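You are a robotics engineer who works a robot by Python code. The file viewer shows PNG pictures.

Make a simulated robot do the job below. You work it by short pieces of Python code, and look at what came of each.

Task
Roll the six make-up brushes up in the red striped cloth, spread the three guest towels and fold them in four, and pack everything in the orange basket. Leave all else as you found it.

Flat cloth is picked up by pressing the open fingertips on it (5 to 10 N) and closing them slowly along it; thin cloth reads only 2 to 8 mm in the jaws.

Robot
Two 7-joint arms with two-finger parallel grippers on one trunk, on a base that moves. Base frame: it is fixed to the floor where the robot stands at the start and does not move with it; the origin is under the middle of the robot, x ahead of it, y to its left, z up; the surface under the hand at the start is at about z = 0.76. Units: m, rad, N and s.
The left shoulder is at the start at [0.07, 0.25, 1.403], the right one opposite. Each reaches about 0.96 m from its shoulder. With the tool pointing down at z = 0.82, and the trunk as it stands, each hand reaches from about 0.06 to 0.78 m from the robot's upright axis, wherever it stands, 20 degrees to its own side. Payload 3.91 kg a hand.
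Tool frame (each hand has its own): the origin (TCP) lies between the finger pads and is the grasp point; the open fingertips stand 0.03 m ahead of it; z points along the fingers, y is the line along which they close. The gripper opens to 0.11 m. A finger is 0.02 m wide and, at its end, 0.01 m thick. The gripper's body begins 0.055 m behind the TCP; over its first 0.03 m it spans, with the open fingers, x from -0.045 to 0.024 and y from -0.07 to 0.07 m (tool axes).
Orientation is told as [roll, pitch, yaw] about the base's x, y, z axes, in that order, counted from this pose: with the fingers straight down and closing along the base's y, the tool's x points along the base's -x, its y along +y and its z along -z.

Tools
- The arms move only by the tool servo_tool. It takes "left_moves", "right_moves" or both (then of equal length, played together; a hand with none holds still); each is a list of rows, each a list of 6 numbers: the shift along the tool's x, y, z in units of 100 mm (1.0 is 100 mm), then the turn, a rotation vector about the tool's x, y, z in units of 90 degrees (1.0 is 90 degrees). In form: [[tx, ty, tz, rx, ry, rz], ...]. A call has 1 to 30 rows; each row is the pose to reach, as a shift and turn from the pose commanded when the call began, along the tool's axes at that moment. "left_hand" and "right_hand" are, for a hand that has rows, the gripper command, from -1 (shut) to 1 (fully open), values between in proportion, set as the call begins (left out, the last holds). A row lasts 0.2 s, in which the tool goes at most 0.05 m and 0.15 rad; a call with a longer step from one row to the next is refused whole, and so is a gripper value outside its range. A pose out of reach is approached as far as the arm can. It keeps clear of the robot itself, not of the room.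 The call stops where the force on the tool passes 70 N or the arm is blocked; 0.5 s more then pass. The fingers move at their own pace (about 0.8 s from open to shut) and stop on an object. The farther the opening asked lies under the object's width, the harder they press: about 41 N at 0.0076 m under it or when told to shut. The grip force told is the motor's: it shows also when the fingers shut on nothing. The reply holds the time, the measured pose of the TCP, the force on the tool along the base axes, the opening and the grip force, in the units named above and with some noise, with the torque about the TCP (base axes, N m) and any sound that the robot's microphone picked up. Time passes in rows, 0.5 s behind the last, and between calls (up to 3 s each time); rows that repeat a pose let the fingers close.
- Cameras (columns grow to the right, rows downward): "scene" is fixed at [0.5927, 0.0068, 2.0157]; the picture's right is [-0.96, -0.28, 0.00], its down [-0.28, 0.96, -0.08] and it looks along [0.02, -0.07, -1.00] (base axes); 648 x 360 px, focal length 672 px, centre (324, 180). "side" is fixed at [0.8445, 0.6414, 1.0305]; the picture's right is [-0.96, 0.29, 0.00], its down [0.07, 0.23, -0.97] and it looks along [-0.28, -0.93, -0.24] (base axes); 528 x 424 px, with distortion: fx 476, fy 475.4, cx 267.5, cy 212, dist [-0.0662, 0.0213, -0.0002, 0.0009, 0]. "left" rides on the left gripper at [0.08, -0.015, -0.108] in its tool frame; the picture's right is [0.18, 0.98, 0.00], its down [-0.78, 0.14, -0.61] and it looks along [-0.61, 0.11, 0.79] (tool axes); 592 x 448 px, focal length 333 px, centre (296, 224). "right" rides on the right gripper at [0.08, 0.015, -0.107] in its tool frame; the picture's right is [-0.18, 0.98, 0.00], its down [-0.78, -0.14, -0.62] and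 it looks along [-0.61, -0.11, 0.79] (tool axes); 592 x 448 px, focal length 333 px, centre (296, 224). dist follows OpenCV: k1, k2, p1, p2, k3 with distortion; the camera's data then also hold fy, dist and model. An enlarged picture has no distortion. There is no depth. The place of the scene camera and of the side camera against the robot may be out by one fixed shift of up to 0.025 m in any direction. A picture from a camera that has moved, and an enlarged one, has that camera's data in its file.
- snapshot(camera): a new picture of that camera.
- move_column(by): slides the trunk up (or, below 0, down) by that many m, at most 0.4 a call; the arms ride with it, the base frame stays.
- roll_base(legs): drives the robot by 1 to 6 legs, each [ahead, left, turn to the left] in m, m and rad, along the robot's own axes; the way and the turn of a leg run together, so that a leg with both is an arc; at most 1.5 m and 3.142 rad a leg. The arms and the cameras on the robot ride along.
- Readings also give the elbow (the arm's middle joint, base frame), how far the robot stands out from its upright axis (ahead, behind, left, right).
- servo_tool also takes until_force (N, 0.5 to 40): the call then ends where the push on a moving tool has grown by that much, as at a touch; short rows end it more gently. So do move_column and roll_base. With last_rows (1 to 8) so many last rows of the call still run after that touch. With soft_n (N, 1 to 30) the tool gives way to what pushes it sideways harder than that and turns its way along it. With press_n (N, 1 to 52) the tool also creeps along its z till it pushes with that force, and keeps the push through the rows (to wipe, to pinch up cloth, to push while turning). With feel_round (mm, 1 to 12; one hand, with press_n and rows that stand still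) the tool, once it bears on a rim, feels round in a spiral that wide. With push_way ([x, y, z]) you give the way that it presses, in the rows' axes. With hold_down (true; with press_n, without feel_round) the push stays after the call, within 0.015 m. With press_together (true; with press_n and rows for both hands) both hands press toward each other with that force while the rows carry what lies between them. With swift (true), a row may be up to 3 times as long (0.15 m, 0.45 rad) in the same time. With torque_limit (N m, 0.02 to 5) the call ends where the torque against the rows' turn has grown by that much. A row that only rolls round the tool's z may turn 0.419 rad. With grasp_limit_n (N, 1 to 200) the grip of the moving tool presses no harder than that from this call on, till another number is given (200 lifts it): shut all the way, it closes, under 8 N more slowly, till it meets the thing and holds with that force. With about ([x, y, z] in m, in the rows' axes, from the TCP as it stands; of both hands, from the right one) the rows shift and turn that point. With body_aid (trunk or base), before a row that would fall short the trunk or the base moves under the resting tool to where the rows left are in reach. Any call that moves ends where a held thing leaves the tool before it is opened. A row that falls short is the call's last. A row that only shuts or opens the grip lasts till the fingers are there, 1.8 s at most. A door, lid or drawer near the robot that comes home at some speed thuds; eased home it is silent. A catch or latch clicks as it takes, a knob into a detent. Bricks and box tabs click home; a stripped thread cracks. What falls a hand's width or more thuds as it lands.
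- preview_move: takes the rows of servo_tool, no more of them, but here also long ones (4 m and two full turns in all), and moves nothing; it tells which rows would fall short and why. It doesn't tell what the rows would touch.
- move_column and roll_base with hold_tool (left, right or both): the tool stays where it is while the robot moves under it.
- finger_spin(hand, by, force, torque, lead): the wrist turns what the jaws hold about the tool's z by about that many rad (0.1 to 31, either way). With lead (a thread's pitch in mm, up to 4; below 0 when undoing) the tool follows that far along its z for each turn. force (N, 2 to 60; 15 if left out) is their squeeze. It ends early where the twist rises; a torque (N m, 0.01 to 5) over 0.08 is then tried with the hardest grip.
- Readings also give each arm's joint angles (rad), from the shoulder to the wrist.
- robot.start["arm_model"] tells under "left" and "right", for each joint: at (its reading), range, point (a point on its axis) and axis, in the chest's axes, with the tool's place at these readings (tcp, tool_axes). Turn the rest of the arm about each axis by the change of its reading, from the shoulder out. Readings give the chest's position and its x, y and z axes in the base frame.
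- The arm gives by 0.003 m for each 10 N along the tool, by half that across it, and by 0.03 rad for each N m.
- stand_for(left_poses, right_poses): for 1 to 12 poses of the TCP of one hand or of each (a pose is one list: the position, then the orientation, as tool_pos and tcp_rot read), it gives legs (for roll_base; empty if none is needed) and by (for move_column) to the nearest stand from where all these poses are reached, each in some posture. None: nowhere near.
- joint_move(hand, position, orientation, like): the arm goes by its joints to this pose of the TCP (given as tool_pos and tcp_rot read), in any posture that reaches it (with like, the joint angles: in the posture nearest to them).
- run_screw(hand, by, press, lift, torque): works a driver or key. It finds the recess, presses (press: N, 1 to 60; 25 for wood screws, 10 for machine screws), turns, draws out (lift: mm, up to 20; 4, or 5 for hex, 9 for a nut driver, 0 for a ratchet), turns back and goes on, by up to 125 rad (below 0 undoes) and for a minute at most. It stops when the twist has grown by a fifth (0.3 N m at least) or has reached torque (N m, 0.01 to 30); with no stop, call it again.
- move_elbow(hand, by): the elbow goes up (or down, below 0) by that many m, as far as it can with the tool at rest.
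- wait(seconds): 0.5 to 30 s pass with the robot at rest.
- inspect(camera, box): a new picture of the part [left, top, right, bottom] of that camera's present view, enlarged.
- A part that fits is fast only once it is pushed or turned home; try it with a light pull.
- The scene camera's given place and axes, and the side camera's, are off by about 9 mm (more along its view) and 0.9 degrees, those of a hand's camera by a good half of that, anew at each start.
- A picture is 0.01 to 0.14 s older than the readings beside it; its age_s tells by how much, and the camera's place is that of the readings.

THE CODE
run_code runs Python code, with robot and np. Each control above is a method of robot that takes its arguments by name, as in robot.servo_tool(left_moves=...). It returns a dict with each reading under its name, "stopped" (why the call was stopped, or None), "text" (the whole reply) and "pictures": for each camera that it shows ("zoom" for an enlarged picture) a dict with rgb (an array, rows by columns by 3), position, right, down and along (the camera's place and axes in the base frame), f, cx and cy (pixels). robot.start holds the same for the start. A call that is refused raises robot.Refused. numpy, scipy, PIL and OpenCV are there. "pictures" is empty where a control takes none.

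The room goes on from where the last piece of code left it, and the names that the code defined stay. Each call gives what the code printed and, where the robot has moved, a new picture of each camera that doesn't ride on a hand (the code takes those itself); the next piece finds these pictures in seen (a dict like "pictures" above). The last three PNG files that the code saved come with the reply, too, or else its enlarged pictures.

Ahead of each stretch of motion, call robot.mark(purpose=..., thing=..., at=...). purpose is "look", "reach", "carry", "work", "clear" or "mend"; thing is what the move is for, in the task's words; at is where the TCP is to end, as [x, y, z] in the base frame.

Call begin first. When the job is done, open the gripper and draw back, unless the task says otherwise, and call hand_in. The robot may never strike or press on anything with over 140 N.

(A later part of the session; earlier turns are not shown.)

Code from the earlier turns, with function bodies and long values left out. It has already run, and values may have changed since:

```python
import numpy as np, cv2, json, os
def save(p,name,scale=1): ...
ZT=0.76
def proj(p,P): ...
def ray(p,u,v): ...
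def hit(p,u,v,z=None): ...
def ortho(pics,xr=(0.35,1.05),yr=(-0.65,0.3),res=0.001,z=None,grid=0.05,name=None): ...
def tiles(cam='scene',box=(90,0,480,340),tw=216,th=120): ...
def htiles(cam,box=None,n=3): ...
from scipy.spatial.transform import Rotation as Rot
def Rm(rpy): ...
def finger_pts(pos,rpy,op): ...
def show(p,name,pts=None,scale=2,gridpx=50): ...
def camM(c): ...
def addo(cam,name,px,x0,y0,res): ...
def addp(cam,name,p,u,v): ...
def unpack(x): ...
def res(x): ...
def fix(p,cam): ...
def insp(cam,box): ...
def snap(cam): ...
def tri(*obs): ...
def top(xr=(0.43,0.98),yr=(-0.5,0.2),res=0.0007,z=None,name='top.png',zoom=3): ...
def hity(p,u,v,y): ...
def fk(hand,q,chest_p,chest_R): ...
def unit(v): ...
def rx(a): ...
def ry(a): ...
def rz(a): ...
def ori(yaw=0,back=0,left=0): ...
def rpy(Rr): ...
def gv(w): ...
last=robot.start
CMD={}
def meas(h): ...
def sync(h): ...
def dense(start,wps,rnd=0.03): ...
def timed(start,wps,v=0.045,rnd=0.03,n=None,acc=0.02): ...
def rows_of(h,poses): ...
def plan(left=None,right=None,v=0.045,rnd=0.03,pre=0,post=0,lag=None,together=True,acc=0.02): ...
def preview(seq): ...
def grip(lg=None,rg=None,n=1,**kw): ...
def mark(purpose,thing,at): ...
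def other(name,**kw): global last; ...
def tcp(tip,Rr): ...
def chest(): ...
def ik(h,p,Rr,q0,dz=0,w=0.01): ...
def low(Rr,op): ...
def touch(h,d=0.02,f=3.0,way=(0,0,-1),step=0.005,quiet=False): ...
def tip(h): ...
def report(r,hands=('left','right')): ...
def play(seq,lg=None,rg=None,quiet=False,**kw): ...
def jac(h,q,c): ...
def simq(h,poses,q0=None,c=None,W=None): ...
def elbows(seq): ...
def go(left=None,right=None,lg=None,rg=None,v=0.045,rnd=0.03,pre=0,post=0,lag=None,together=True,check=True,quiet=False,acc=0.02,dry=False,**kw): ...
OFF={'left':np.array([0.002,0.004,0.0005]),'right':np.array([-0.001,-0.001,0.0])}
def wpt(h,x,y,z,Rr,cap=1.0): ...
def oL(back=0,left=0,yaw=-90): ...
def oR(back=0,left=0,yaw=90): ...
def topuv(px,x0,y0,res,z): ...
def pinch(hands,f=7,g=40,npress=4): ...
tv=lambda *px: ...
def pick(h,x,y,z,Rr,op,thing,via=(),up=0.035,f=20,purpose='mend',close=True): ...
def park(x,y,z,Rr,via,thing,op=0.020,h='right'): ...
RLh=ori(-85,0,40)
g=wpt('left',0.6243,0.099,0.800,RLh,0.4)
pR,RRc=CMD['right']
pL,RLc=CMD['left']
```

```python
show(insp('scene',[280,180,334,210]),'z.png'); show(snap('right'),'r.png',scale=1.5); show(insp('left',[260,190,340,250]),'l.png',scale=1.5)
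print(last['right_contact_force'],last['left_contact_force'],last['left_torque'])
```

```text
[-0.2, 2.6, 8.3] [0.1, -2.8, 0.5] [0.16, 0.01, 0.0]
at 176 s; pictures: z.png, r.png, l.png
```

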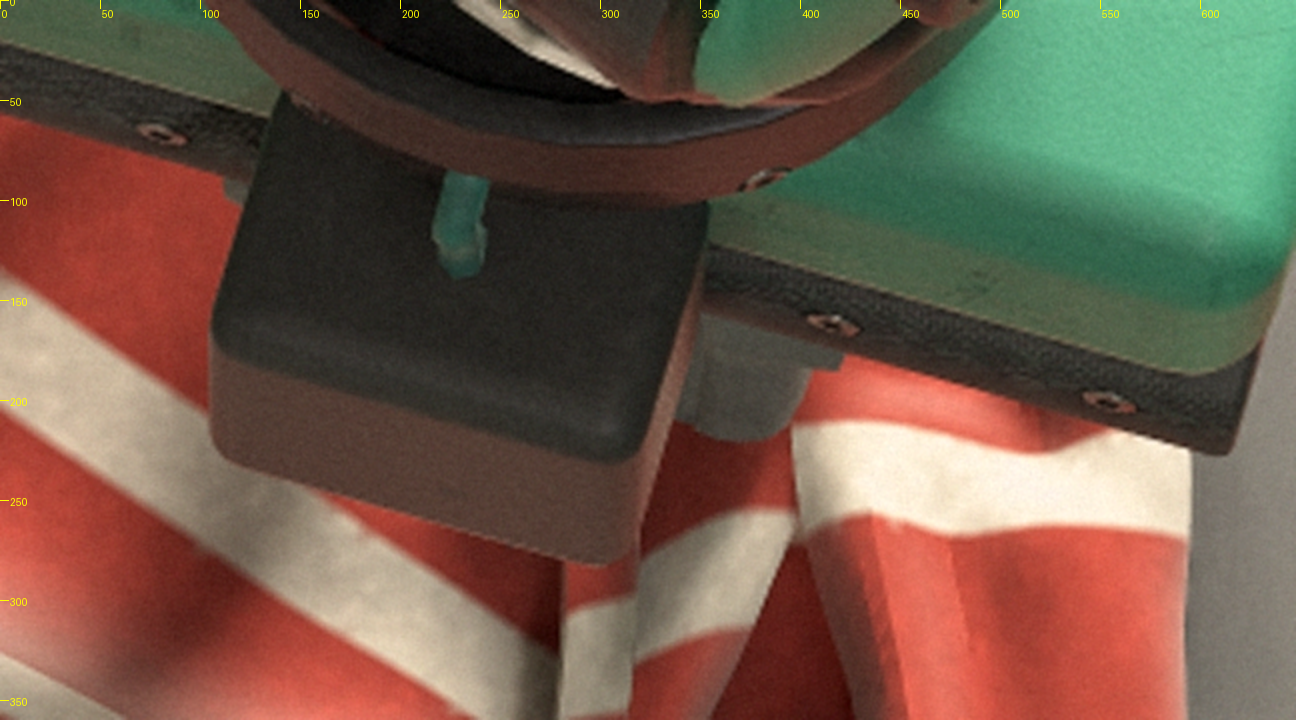

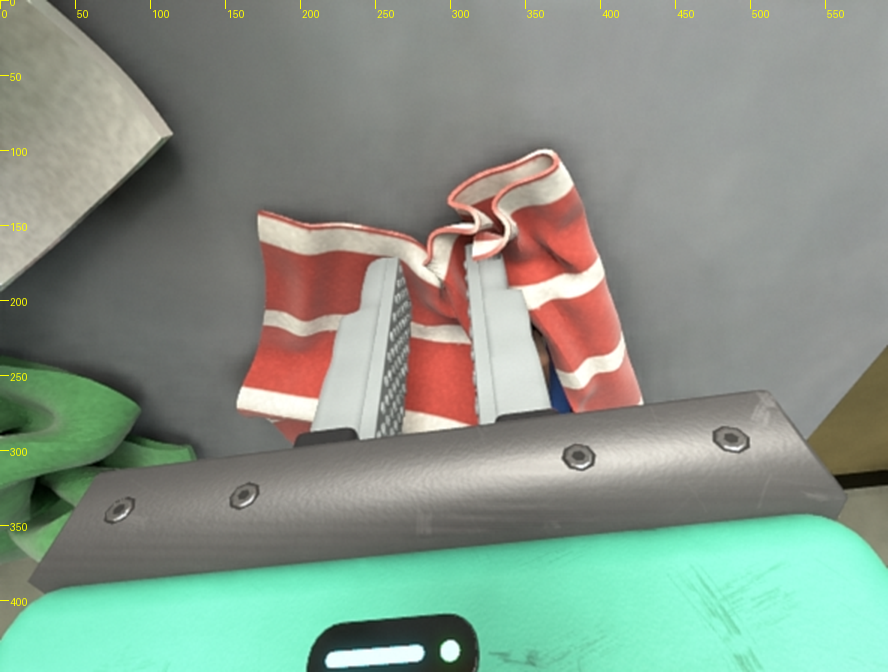

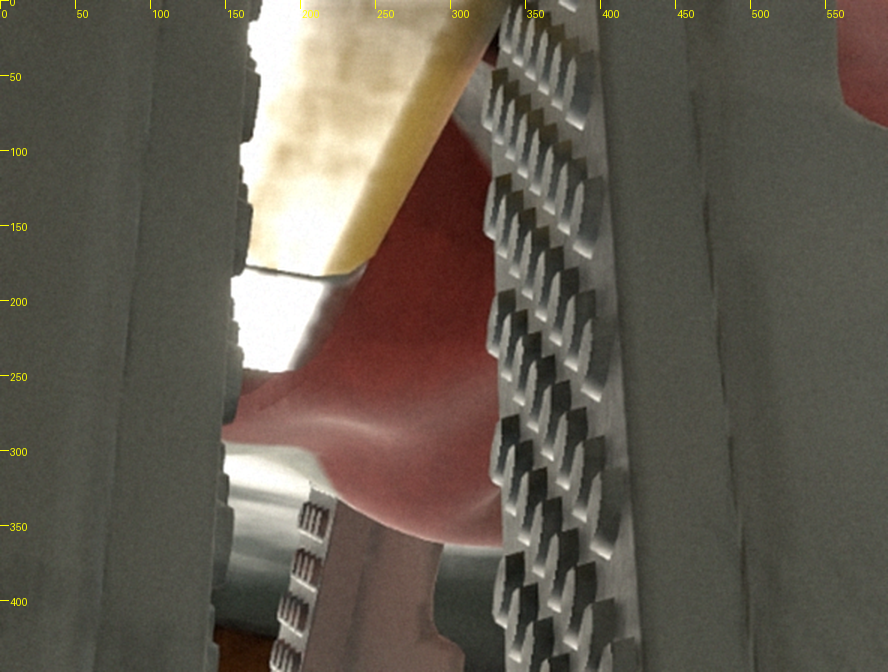

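```python
sync('right')
play({'right':[CMD['right']]*4},press_n=25,hold_down=True)
sync('left'); pL,RLc=CMD['left']
mark('mend','yellow make-up brush',pL+[-0.006,0.036,0.004])
r=play({'left':[(pL+np.array([-0.006,0.036,0.004])*(i+1)/12,RLc) for i in range(12)]},until_force=14)
print(r['right_contact_force'])
_=top((0.54,0.74),(-0.10,0.17),0.0002,0.78,zoom=6)
```

```text
err r [ 0.5  0.6 -0.4] [-0.34  0.22  0.05]
t 177.4 stopped: None
 r p [0.6368, -0.0498, 0.7925] rpy [0.6, -12.0, 89.9] F [-1.6, -2.8, 26.6] op 0.0196 g 1 elb [0.49, -0.41, 1.09] q [0.88, 0.61, -1.55, 1.73, 1.03, -1.11, -0.4]
 extra {'left_mean force': [0.19, -2.63, 0.5], 'right_mean force': [-0.78, -1.16, 20.82], 'right_still pressing with': 25}
  err l [  1.1 -16.6  -2.2] [-0.46 -0.05  0.11]
t 180.2 stopped: stopped in row 11 (left hand): the force on the tool changed by as much as was asked; the commanded pose now lies on the row's line, as far along as the tool got
 l p [0.6186, 0.1618, 0.812] rpy [-4.4, -40.2, -83.5] F [0.8, -8.4, 0.5] op 0.0120 g 24 elb [0.41, 0.57, 1.07] q [0.62, 0.79, -1.27, 1.77, 1.39, -0.78, -0.8]
 extra {'right_still pressing with': 25}
[-0.8, 9.4, 27.4]
at 180 s; pictures: scene, side, top.png
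```

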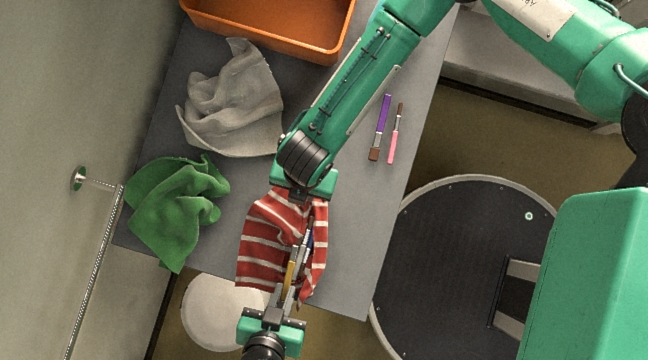

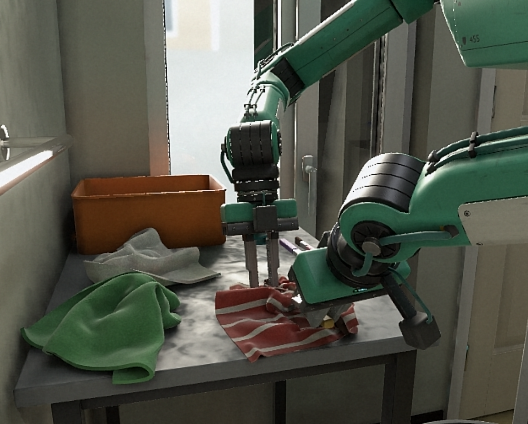

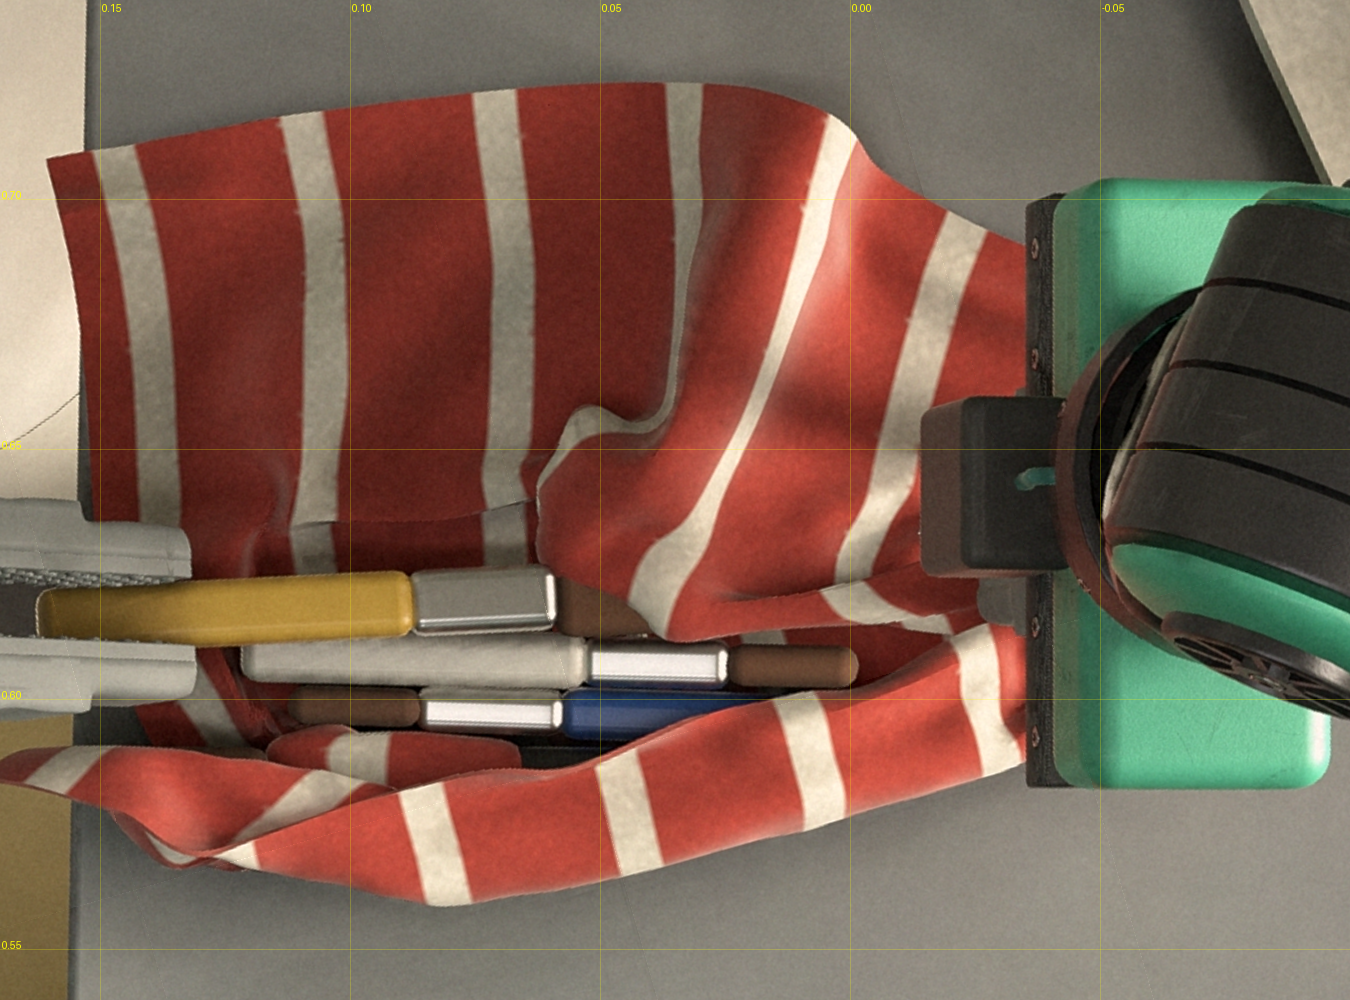

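```python
sync('left'); pL,RLc=CMD['left']
Hd=np.array([0.621,0.054,0.789])+OFF['left']*[1,1,0]
def swing(p,Rr,c,Rw,shift,n):
    out=[]; rv=Rot.from_matrix(Rw).as_rotvec()
    for i in range(n):
        t=(i+1)/n; Q=Rot.from_rotvec(rv*t).as_matrix(); out.append((c+Q@(p-c)+np.asarray(shift)*t,Q@Rr))
    return out
seq={'left':swing(pL,RLc,Hd,rz(-50),[-0.003,-0.006,0.004],14)}
print(preview(seq),elbows(seq))
mark('mend','yellow make-up brush',seq['left'][-1][0])
r=play(seq,lg=0,grasp_limit_n=200)
print(r['right_contact_force'],r['left_torque'])
_=top((0.54,0.74),(-0.10,0.17),0.0002,0.78,zoom=6); show(insp('side',[220,240,380,368]),'z.png')
```

```text
every row is in reach {'left': {'ymin': np.float64(0.436), 'ymax': np.float64(0.564), 'zmin': np.float64(1.063), 'end': array([0.53, 0.44, 1.07]), 'q': array([ 0.9 ,  0.39, -1.34,  1.16,  1.72, -1.43, -1.74]), 'margin': array([1.8 , 0.79, 1.23, 0.79, 1.14, 0.58, 1.26])}}
  err l [ 1.8  2.4 -0.1] [0.09 0.1  0.33]
t 184.2 stopped: None
 l p [0.6985, 0.1245, 0.8159] rpy [-4.6, -40.2, -133.0] F [0.3, -0.5, 0.4] op 0.0118 g 41 elb [0.53, 0.44, 1.07] q [0.9, 0.4, -1.33, 1.18, 1.72, -1.42, -1.72]
 extra {'right_still pressing with': 25}
[-1.1, 6.4, 27.5] [0.07, 0.01, -0.03]
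at 184 s; pictures: scene, side, top.png, z.png
```

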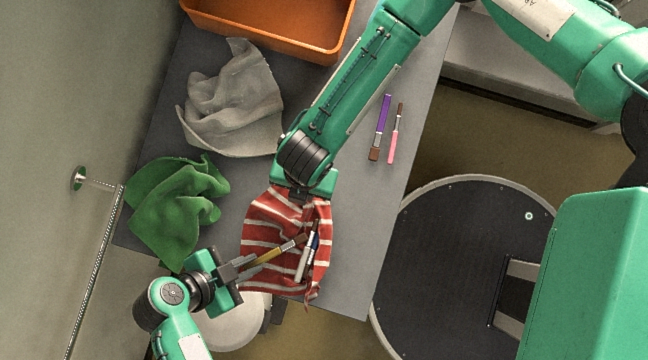

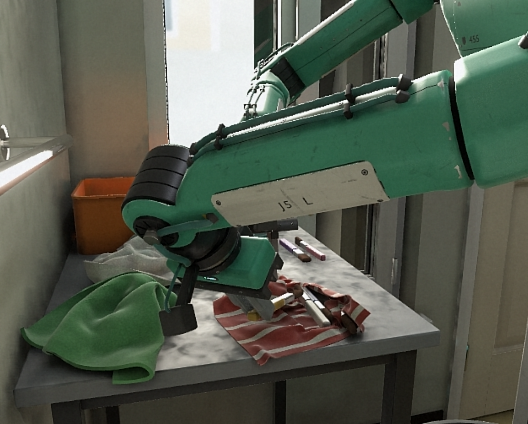

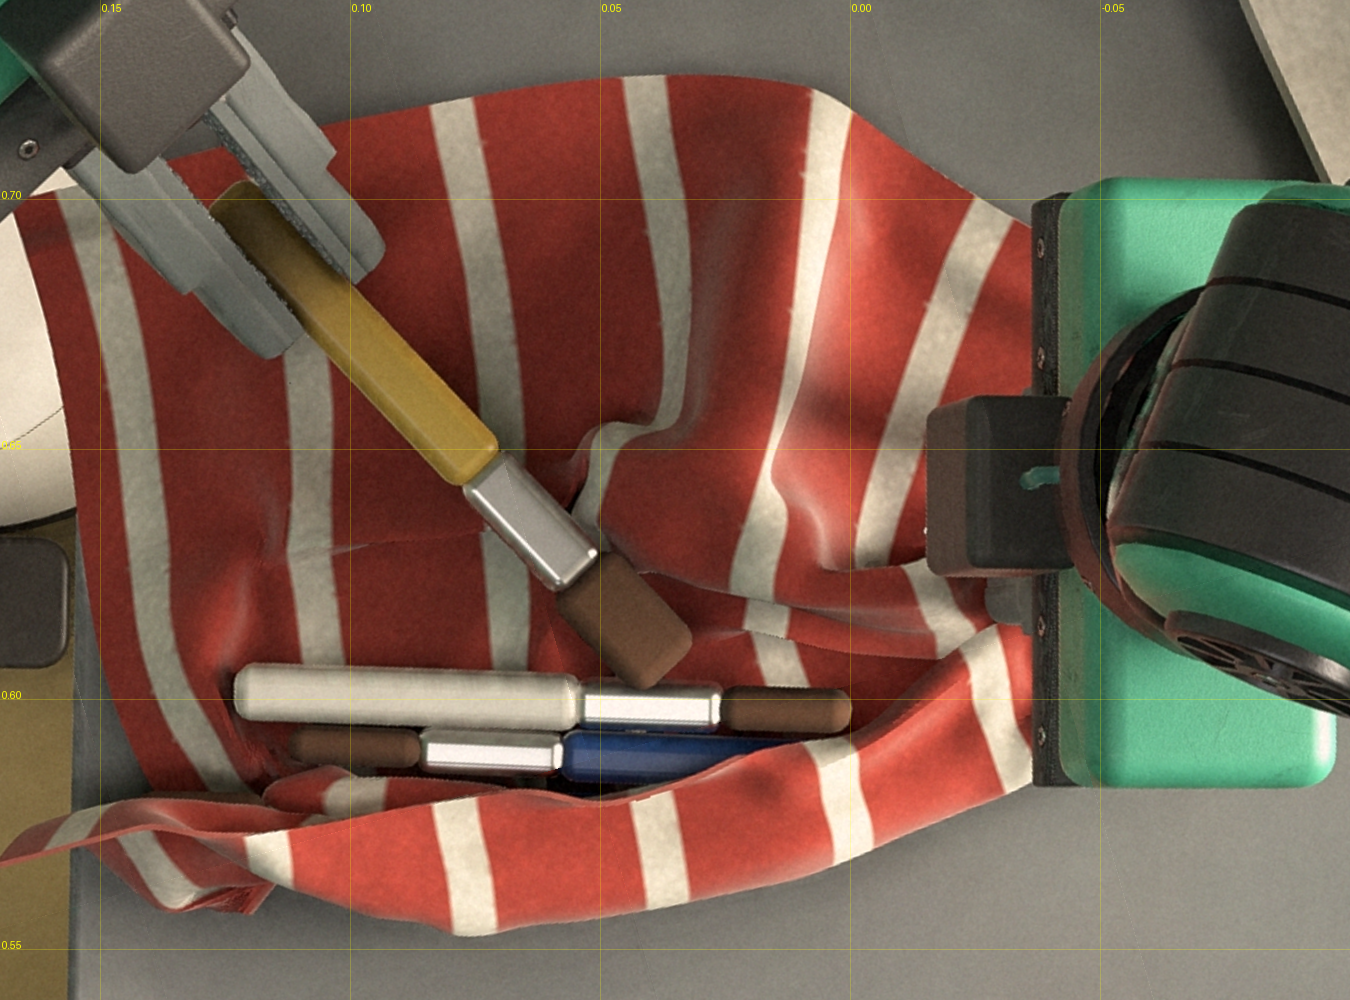

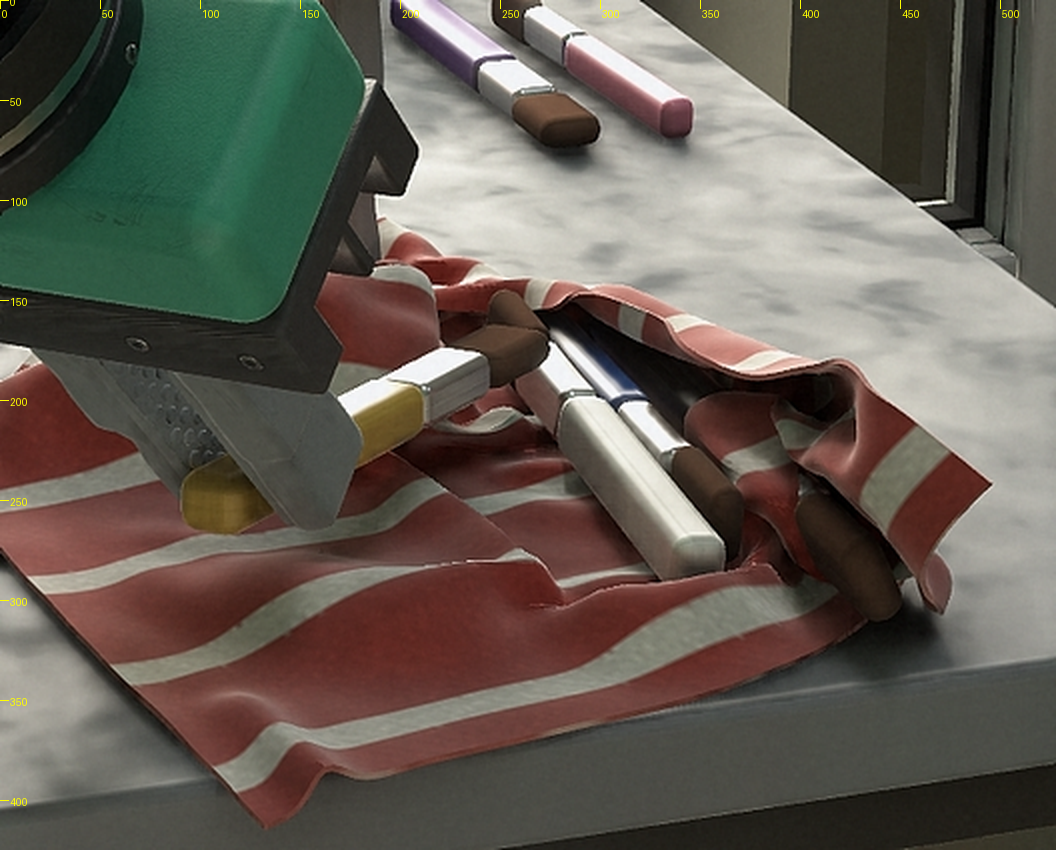

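```python
top((0.45,0.97),(-0.5,0.22),0.0008,0.765,name='top.png',zoom=3)
p=snap('side'); show(p,'side.png')
p=snap('left'); show(p,'l.png')
```

```text
at 184 s; pictures: top.png, side.png, l.png
```

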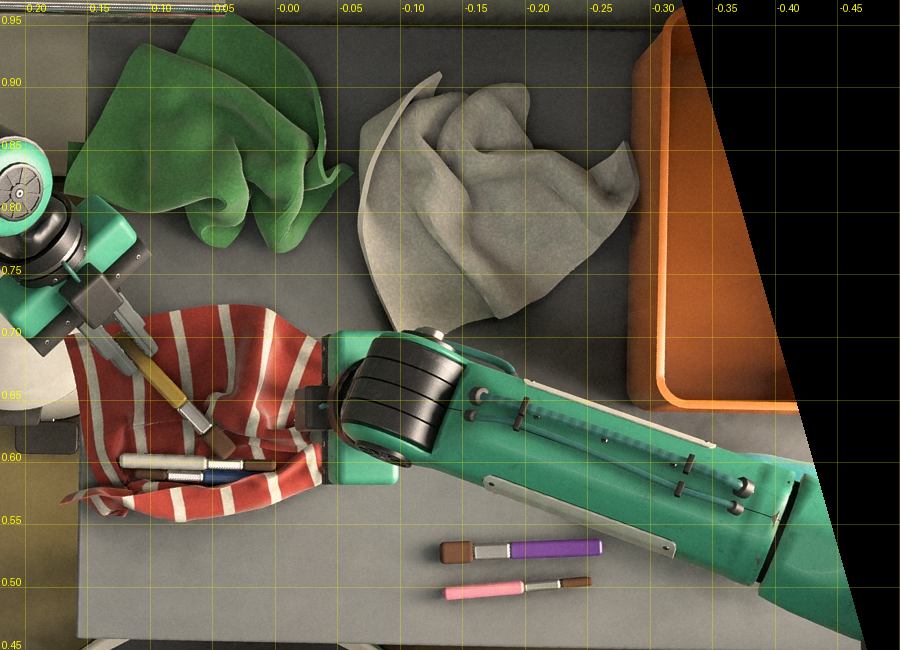

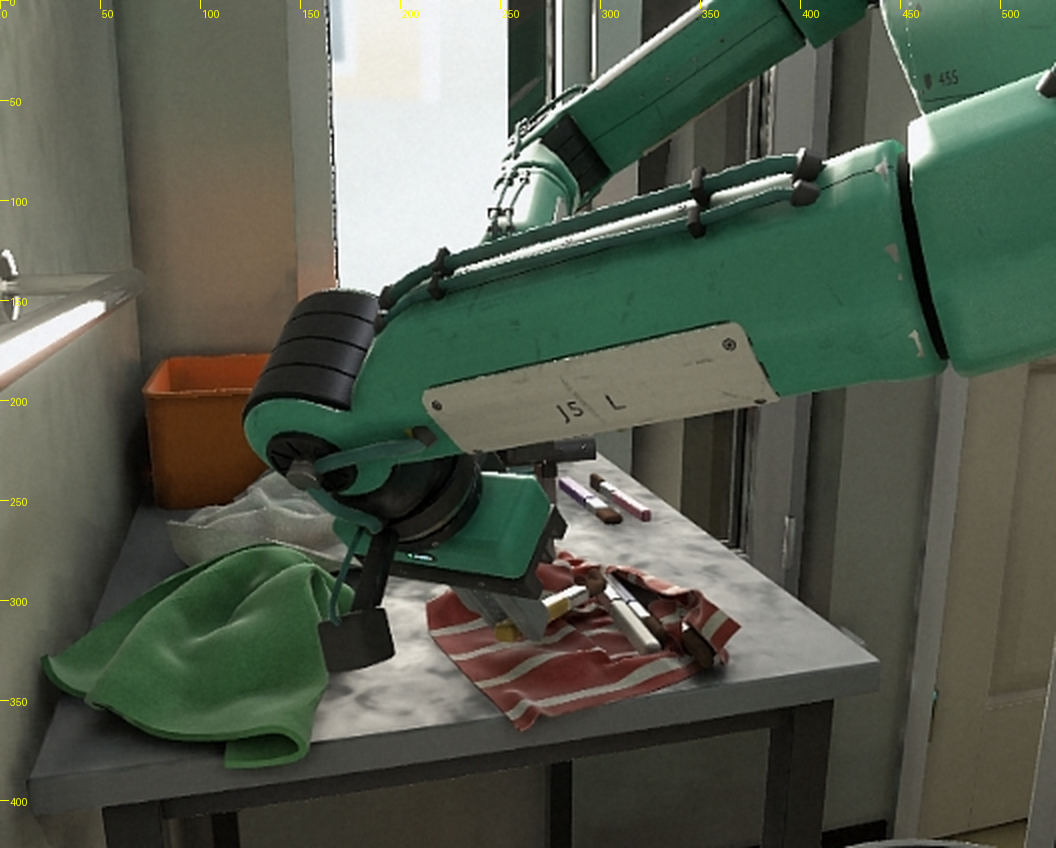

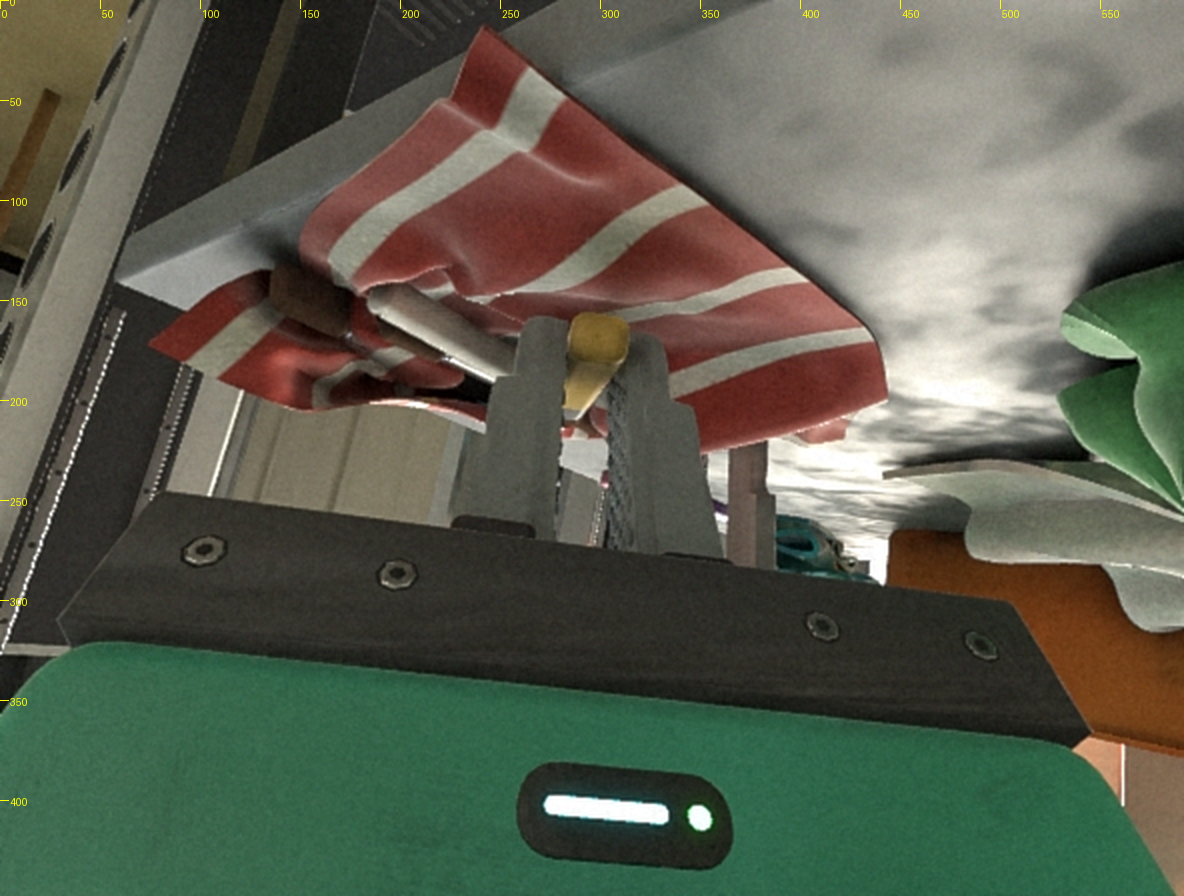

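```python
top((0.53,0.68),(-0.06,0.18),0.0002,0.772,name='top.png',zoom=6)
p=insp('side',[270,270,380,350]); show(p,'side.png',scale=2)
p=snap('right'); show(p,'r.png')
```

```text
at 184 s; pictures: top.png, side.png, r.png
```

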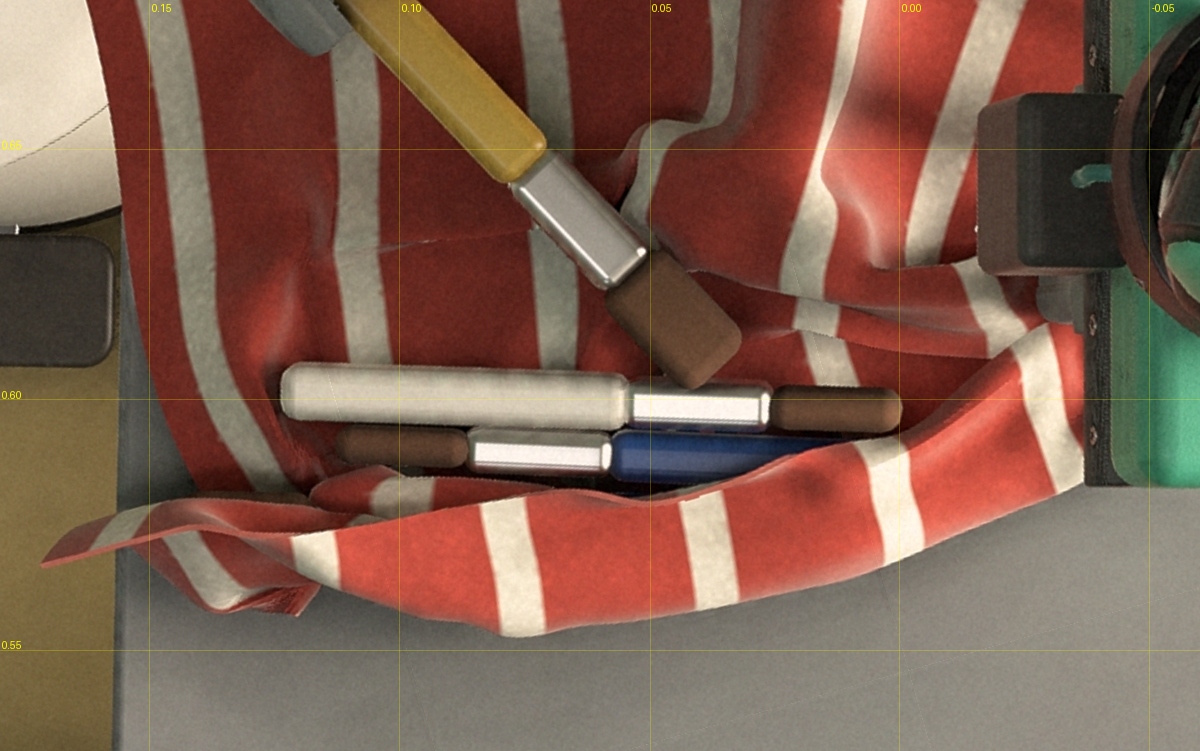

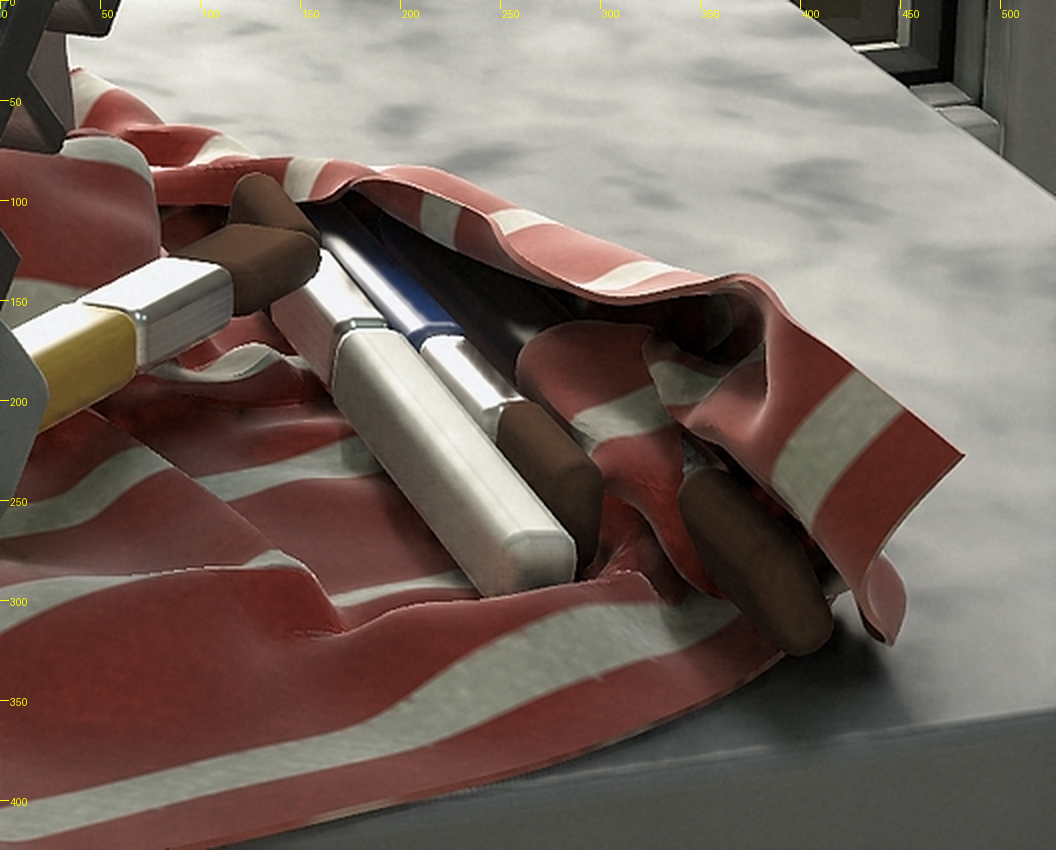

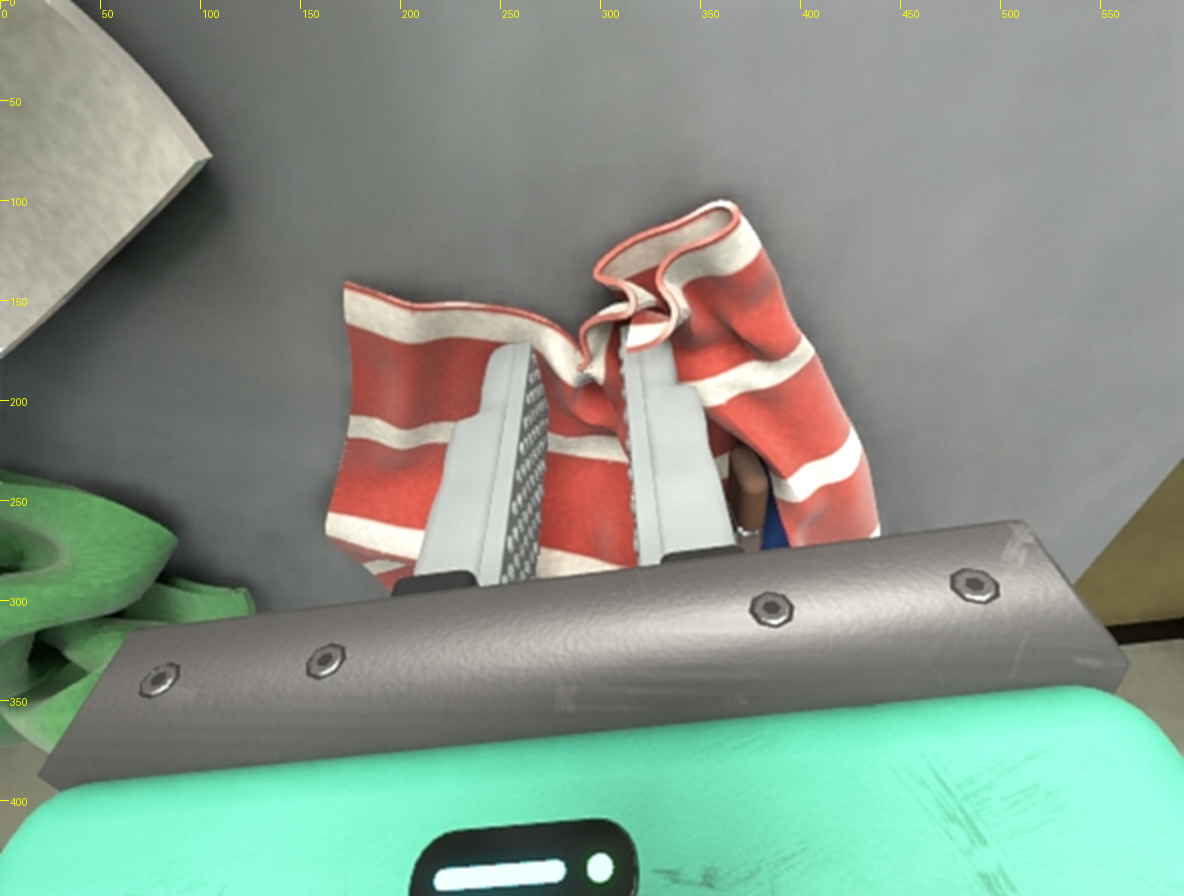

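```python
ps=insp('side',[270,270,380,350])
print('corner',tri(topuv((42,565),0.68,0.18,0.0002,0.772),(ps,481,227)))
print('yhead',tri(topuv((705,345),0.68,0.18,0.0002,0.772),(ps,152,117)))
print('yneck',tri(topuv((528,168),0.68,0.18,0.0002,0.772),(ps,52,157)))
print('tip',tip('left'),low(CMD['left'][1],0.012))
Rp=rz(43)@CMD['left'][1]
g=wpt('left',0.745,0.118,ZT+0.013,Rp,0.4)
go(left=[(CMD['left'][0]+[0.012,0,0.012],rz(10)@CMD['left'][1]),(g[0]+[0,0,0.022],Rp),g],rnd=0.015,dry=True)
```

```text
corner (array([0.5669, 0.1681, 0.8015]), np.float64(0.0004))
yhead (array([0.6074, 0.0401, 0.7847]), np.float64(0.0035))
yneck (array([0.6454, 0.0736, 0.7904]), np.float64(0.0001))
tip [0.68356806 0.11202293 0.7930667 ] 0.006634010907822916
9 every row is in reach {'left': {'ymin': np.float64(0.44), 'ymax': np.float64(0.486), 'zmin': np.float64(1.054), 'end': array([0.49, 0.48, 1.05]), 'q': array([ 0.78,  0.51, -1.23,  1.25,  1.66, -0.99, -1.21]), 'margin': array([1.94, 0.8 , 1.24, 1.13, 1.13, 0.59, 1.29])}}
at 184 s; pictures: scene, side, 539_zoom.png
```

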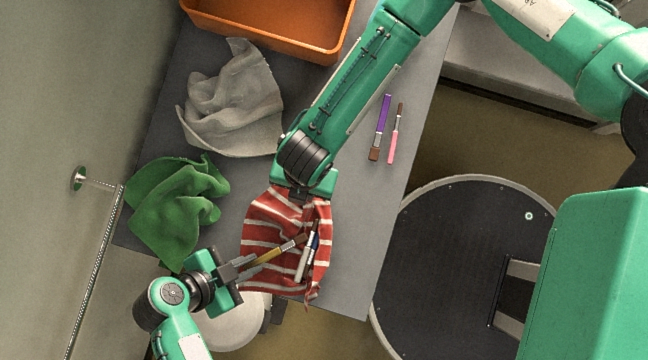

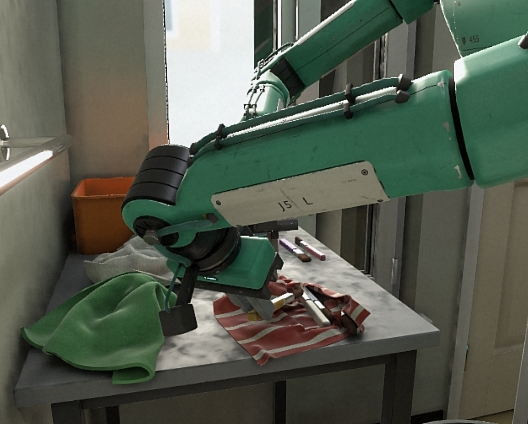

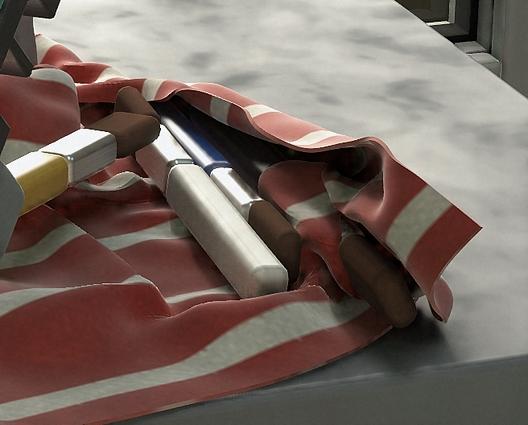

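```python
Rp=rx(-4)@rz(43)@CMD['left'][1]
g=wpt('left',0.745,0.118,ZT+0.009,Rp,0.4)
mark('mend','yellow make-up brush',g[0])
go(left=[(CMD['left'][0]+[0.012,0,0.012],rx(-2)@rz(10)@CMD['left'][1]),(g[0]+[0,0,0.025],Rp),g],rnd=0.015)
grip(lg=0.022)
top((0.50,0.82),(-0.12,0.20),0.0004,0.768,name='top.png',zoom=6)
p=insp('side',[200,250,400,390]); show(p,'side.png',scale=2)
```

```text
err l [0.6 0.8 0.5] [0.51 0.11 0.22]
t 186.5 stopped: None
 l p [0.7501, 0.1436, 0.7914] rpy [-4.5, -43.7, -90.2] F [0.2, -0.5, 0.4] op 0.0118 g 41 elb [0.48, 0.48, 1.05] q [0.75, 0.52, -1.18, 1.24, 1.71, -0.98, -1.28]
 extra {'right_still pressing with': 25}
  err l [ 0.1 -0.3 -0.1] [0.39 0.11 0.22]
t 187.1 stopped: None
 l p [0.7502, 0.1433, 0.7913] rpy [-4.5, -43.8, -90.2] F [0.1, -0.7, 0.5] op 0.0216 g 0 elb [0.48, 0.48, 1.05] q [0.75, 0.52, -1.18, 1.24, 1.71, -0.98, -1.28]
 extra {'left_mean force': [0.06, -0.68, 0.69], 'right_mean force': [-0.9, 6.01, 27.58], 'right_still pressing with': 25}
at 187 s; pictures: scene, side, top.png, side.png
```

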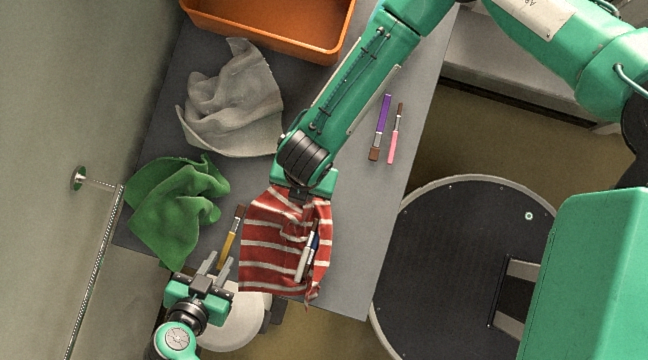

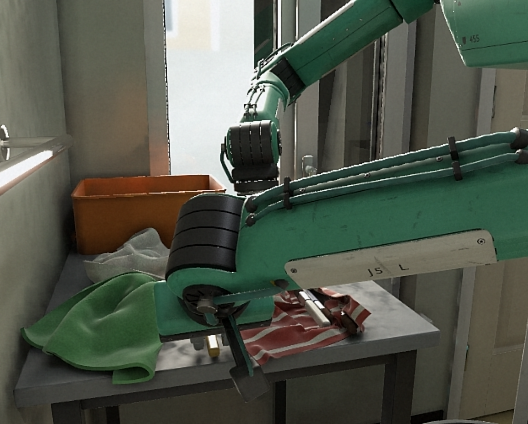

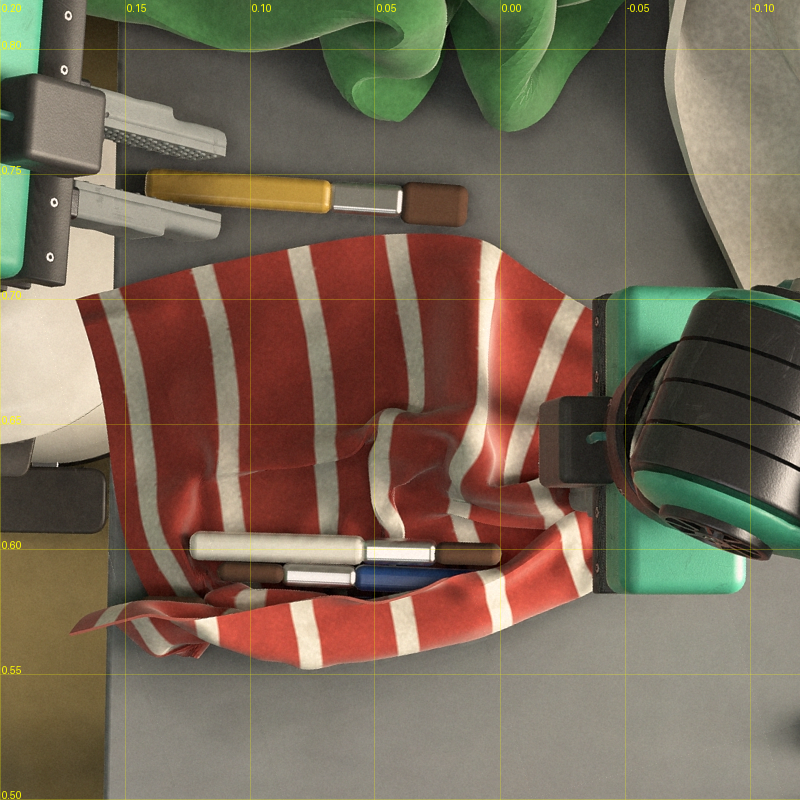

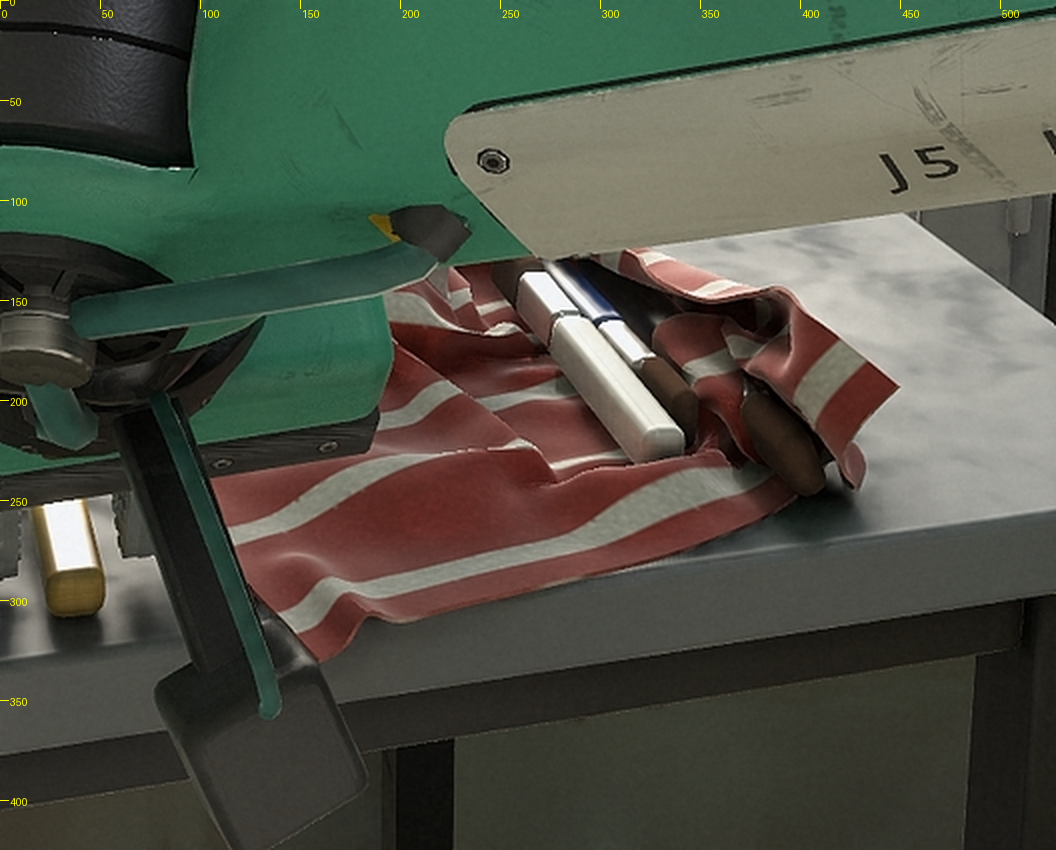

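```python
Rr=oL(0,38)
g=wpt('left',0.573,0.152,0.789,Rr,0.4)
mark('mend','red striped cloth',g[0])
back=-Rr[:,2]
p0,R0_=CMD['left']
go(left=[(p0+[0,0.012,0.035],R0_),(g[0]+back*0.05+[0.03,0,0],Rr),(g[0]+back*0.03,Rr),g],lg=0.03,rnd=0.02)
p=snap('left'); show(p,'l.png')
p=insp('side',[270,250,400,360]); show(p,'side.png',scale=2)
```

```text
err l [-0.6 -0.1 -0.2] [ 0.3  -0.09  0.06]
t 189.2 stopped: None
 l p [0.5744, 0.1744, 0.8129] rpy [0.1, -37.7, -90.0] F [0.0, -0.6, 0.9] op 0.0297 g 0 elb [0.39, 0.59, 1.08] q [0.59, 0.86, -1.31, 1.9, 1.25, -0.76, -0.75]
 extra {'right_still pressing with': 25}
at 189 s; pictures: scene, side, l.png, side.png
```

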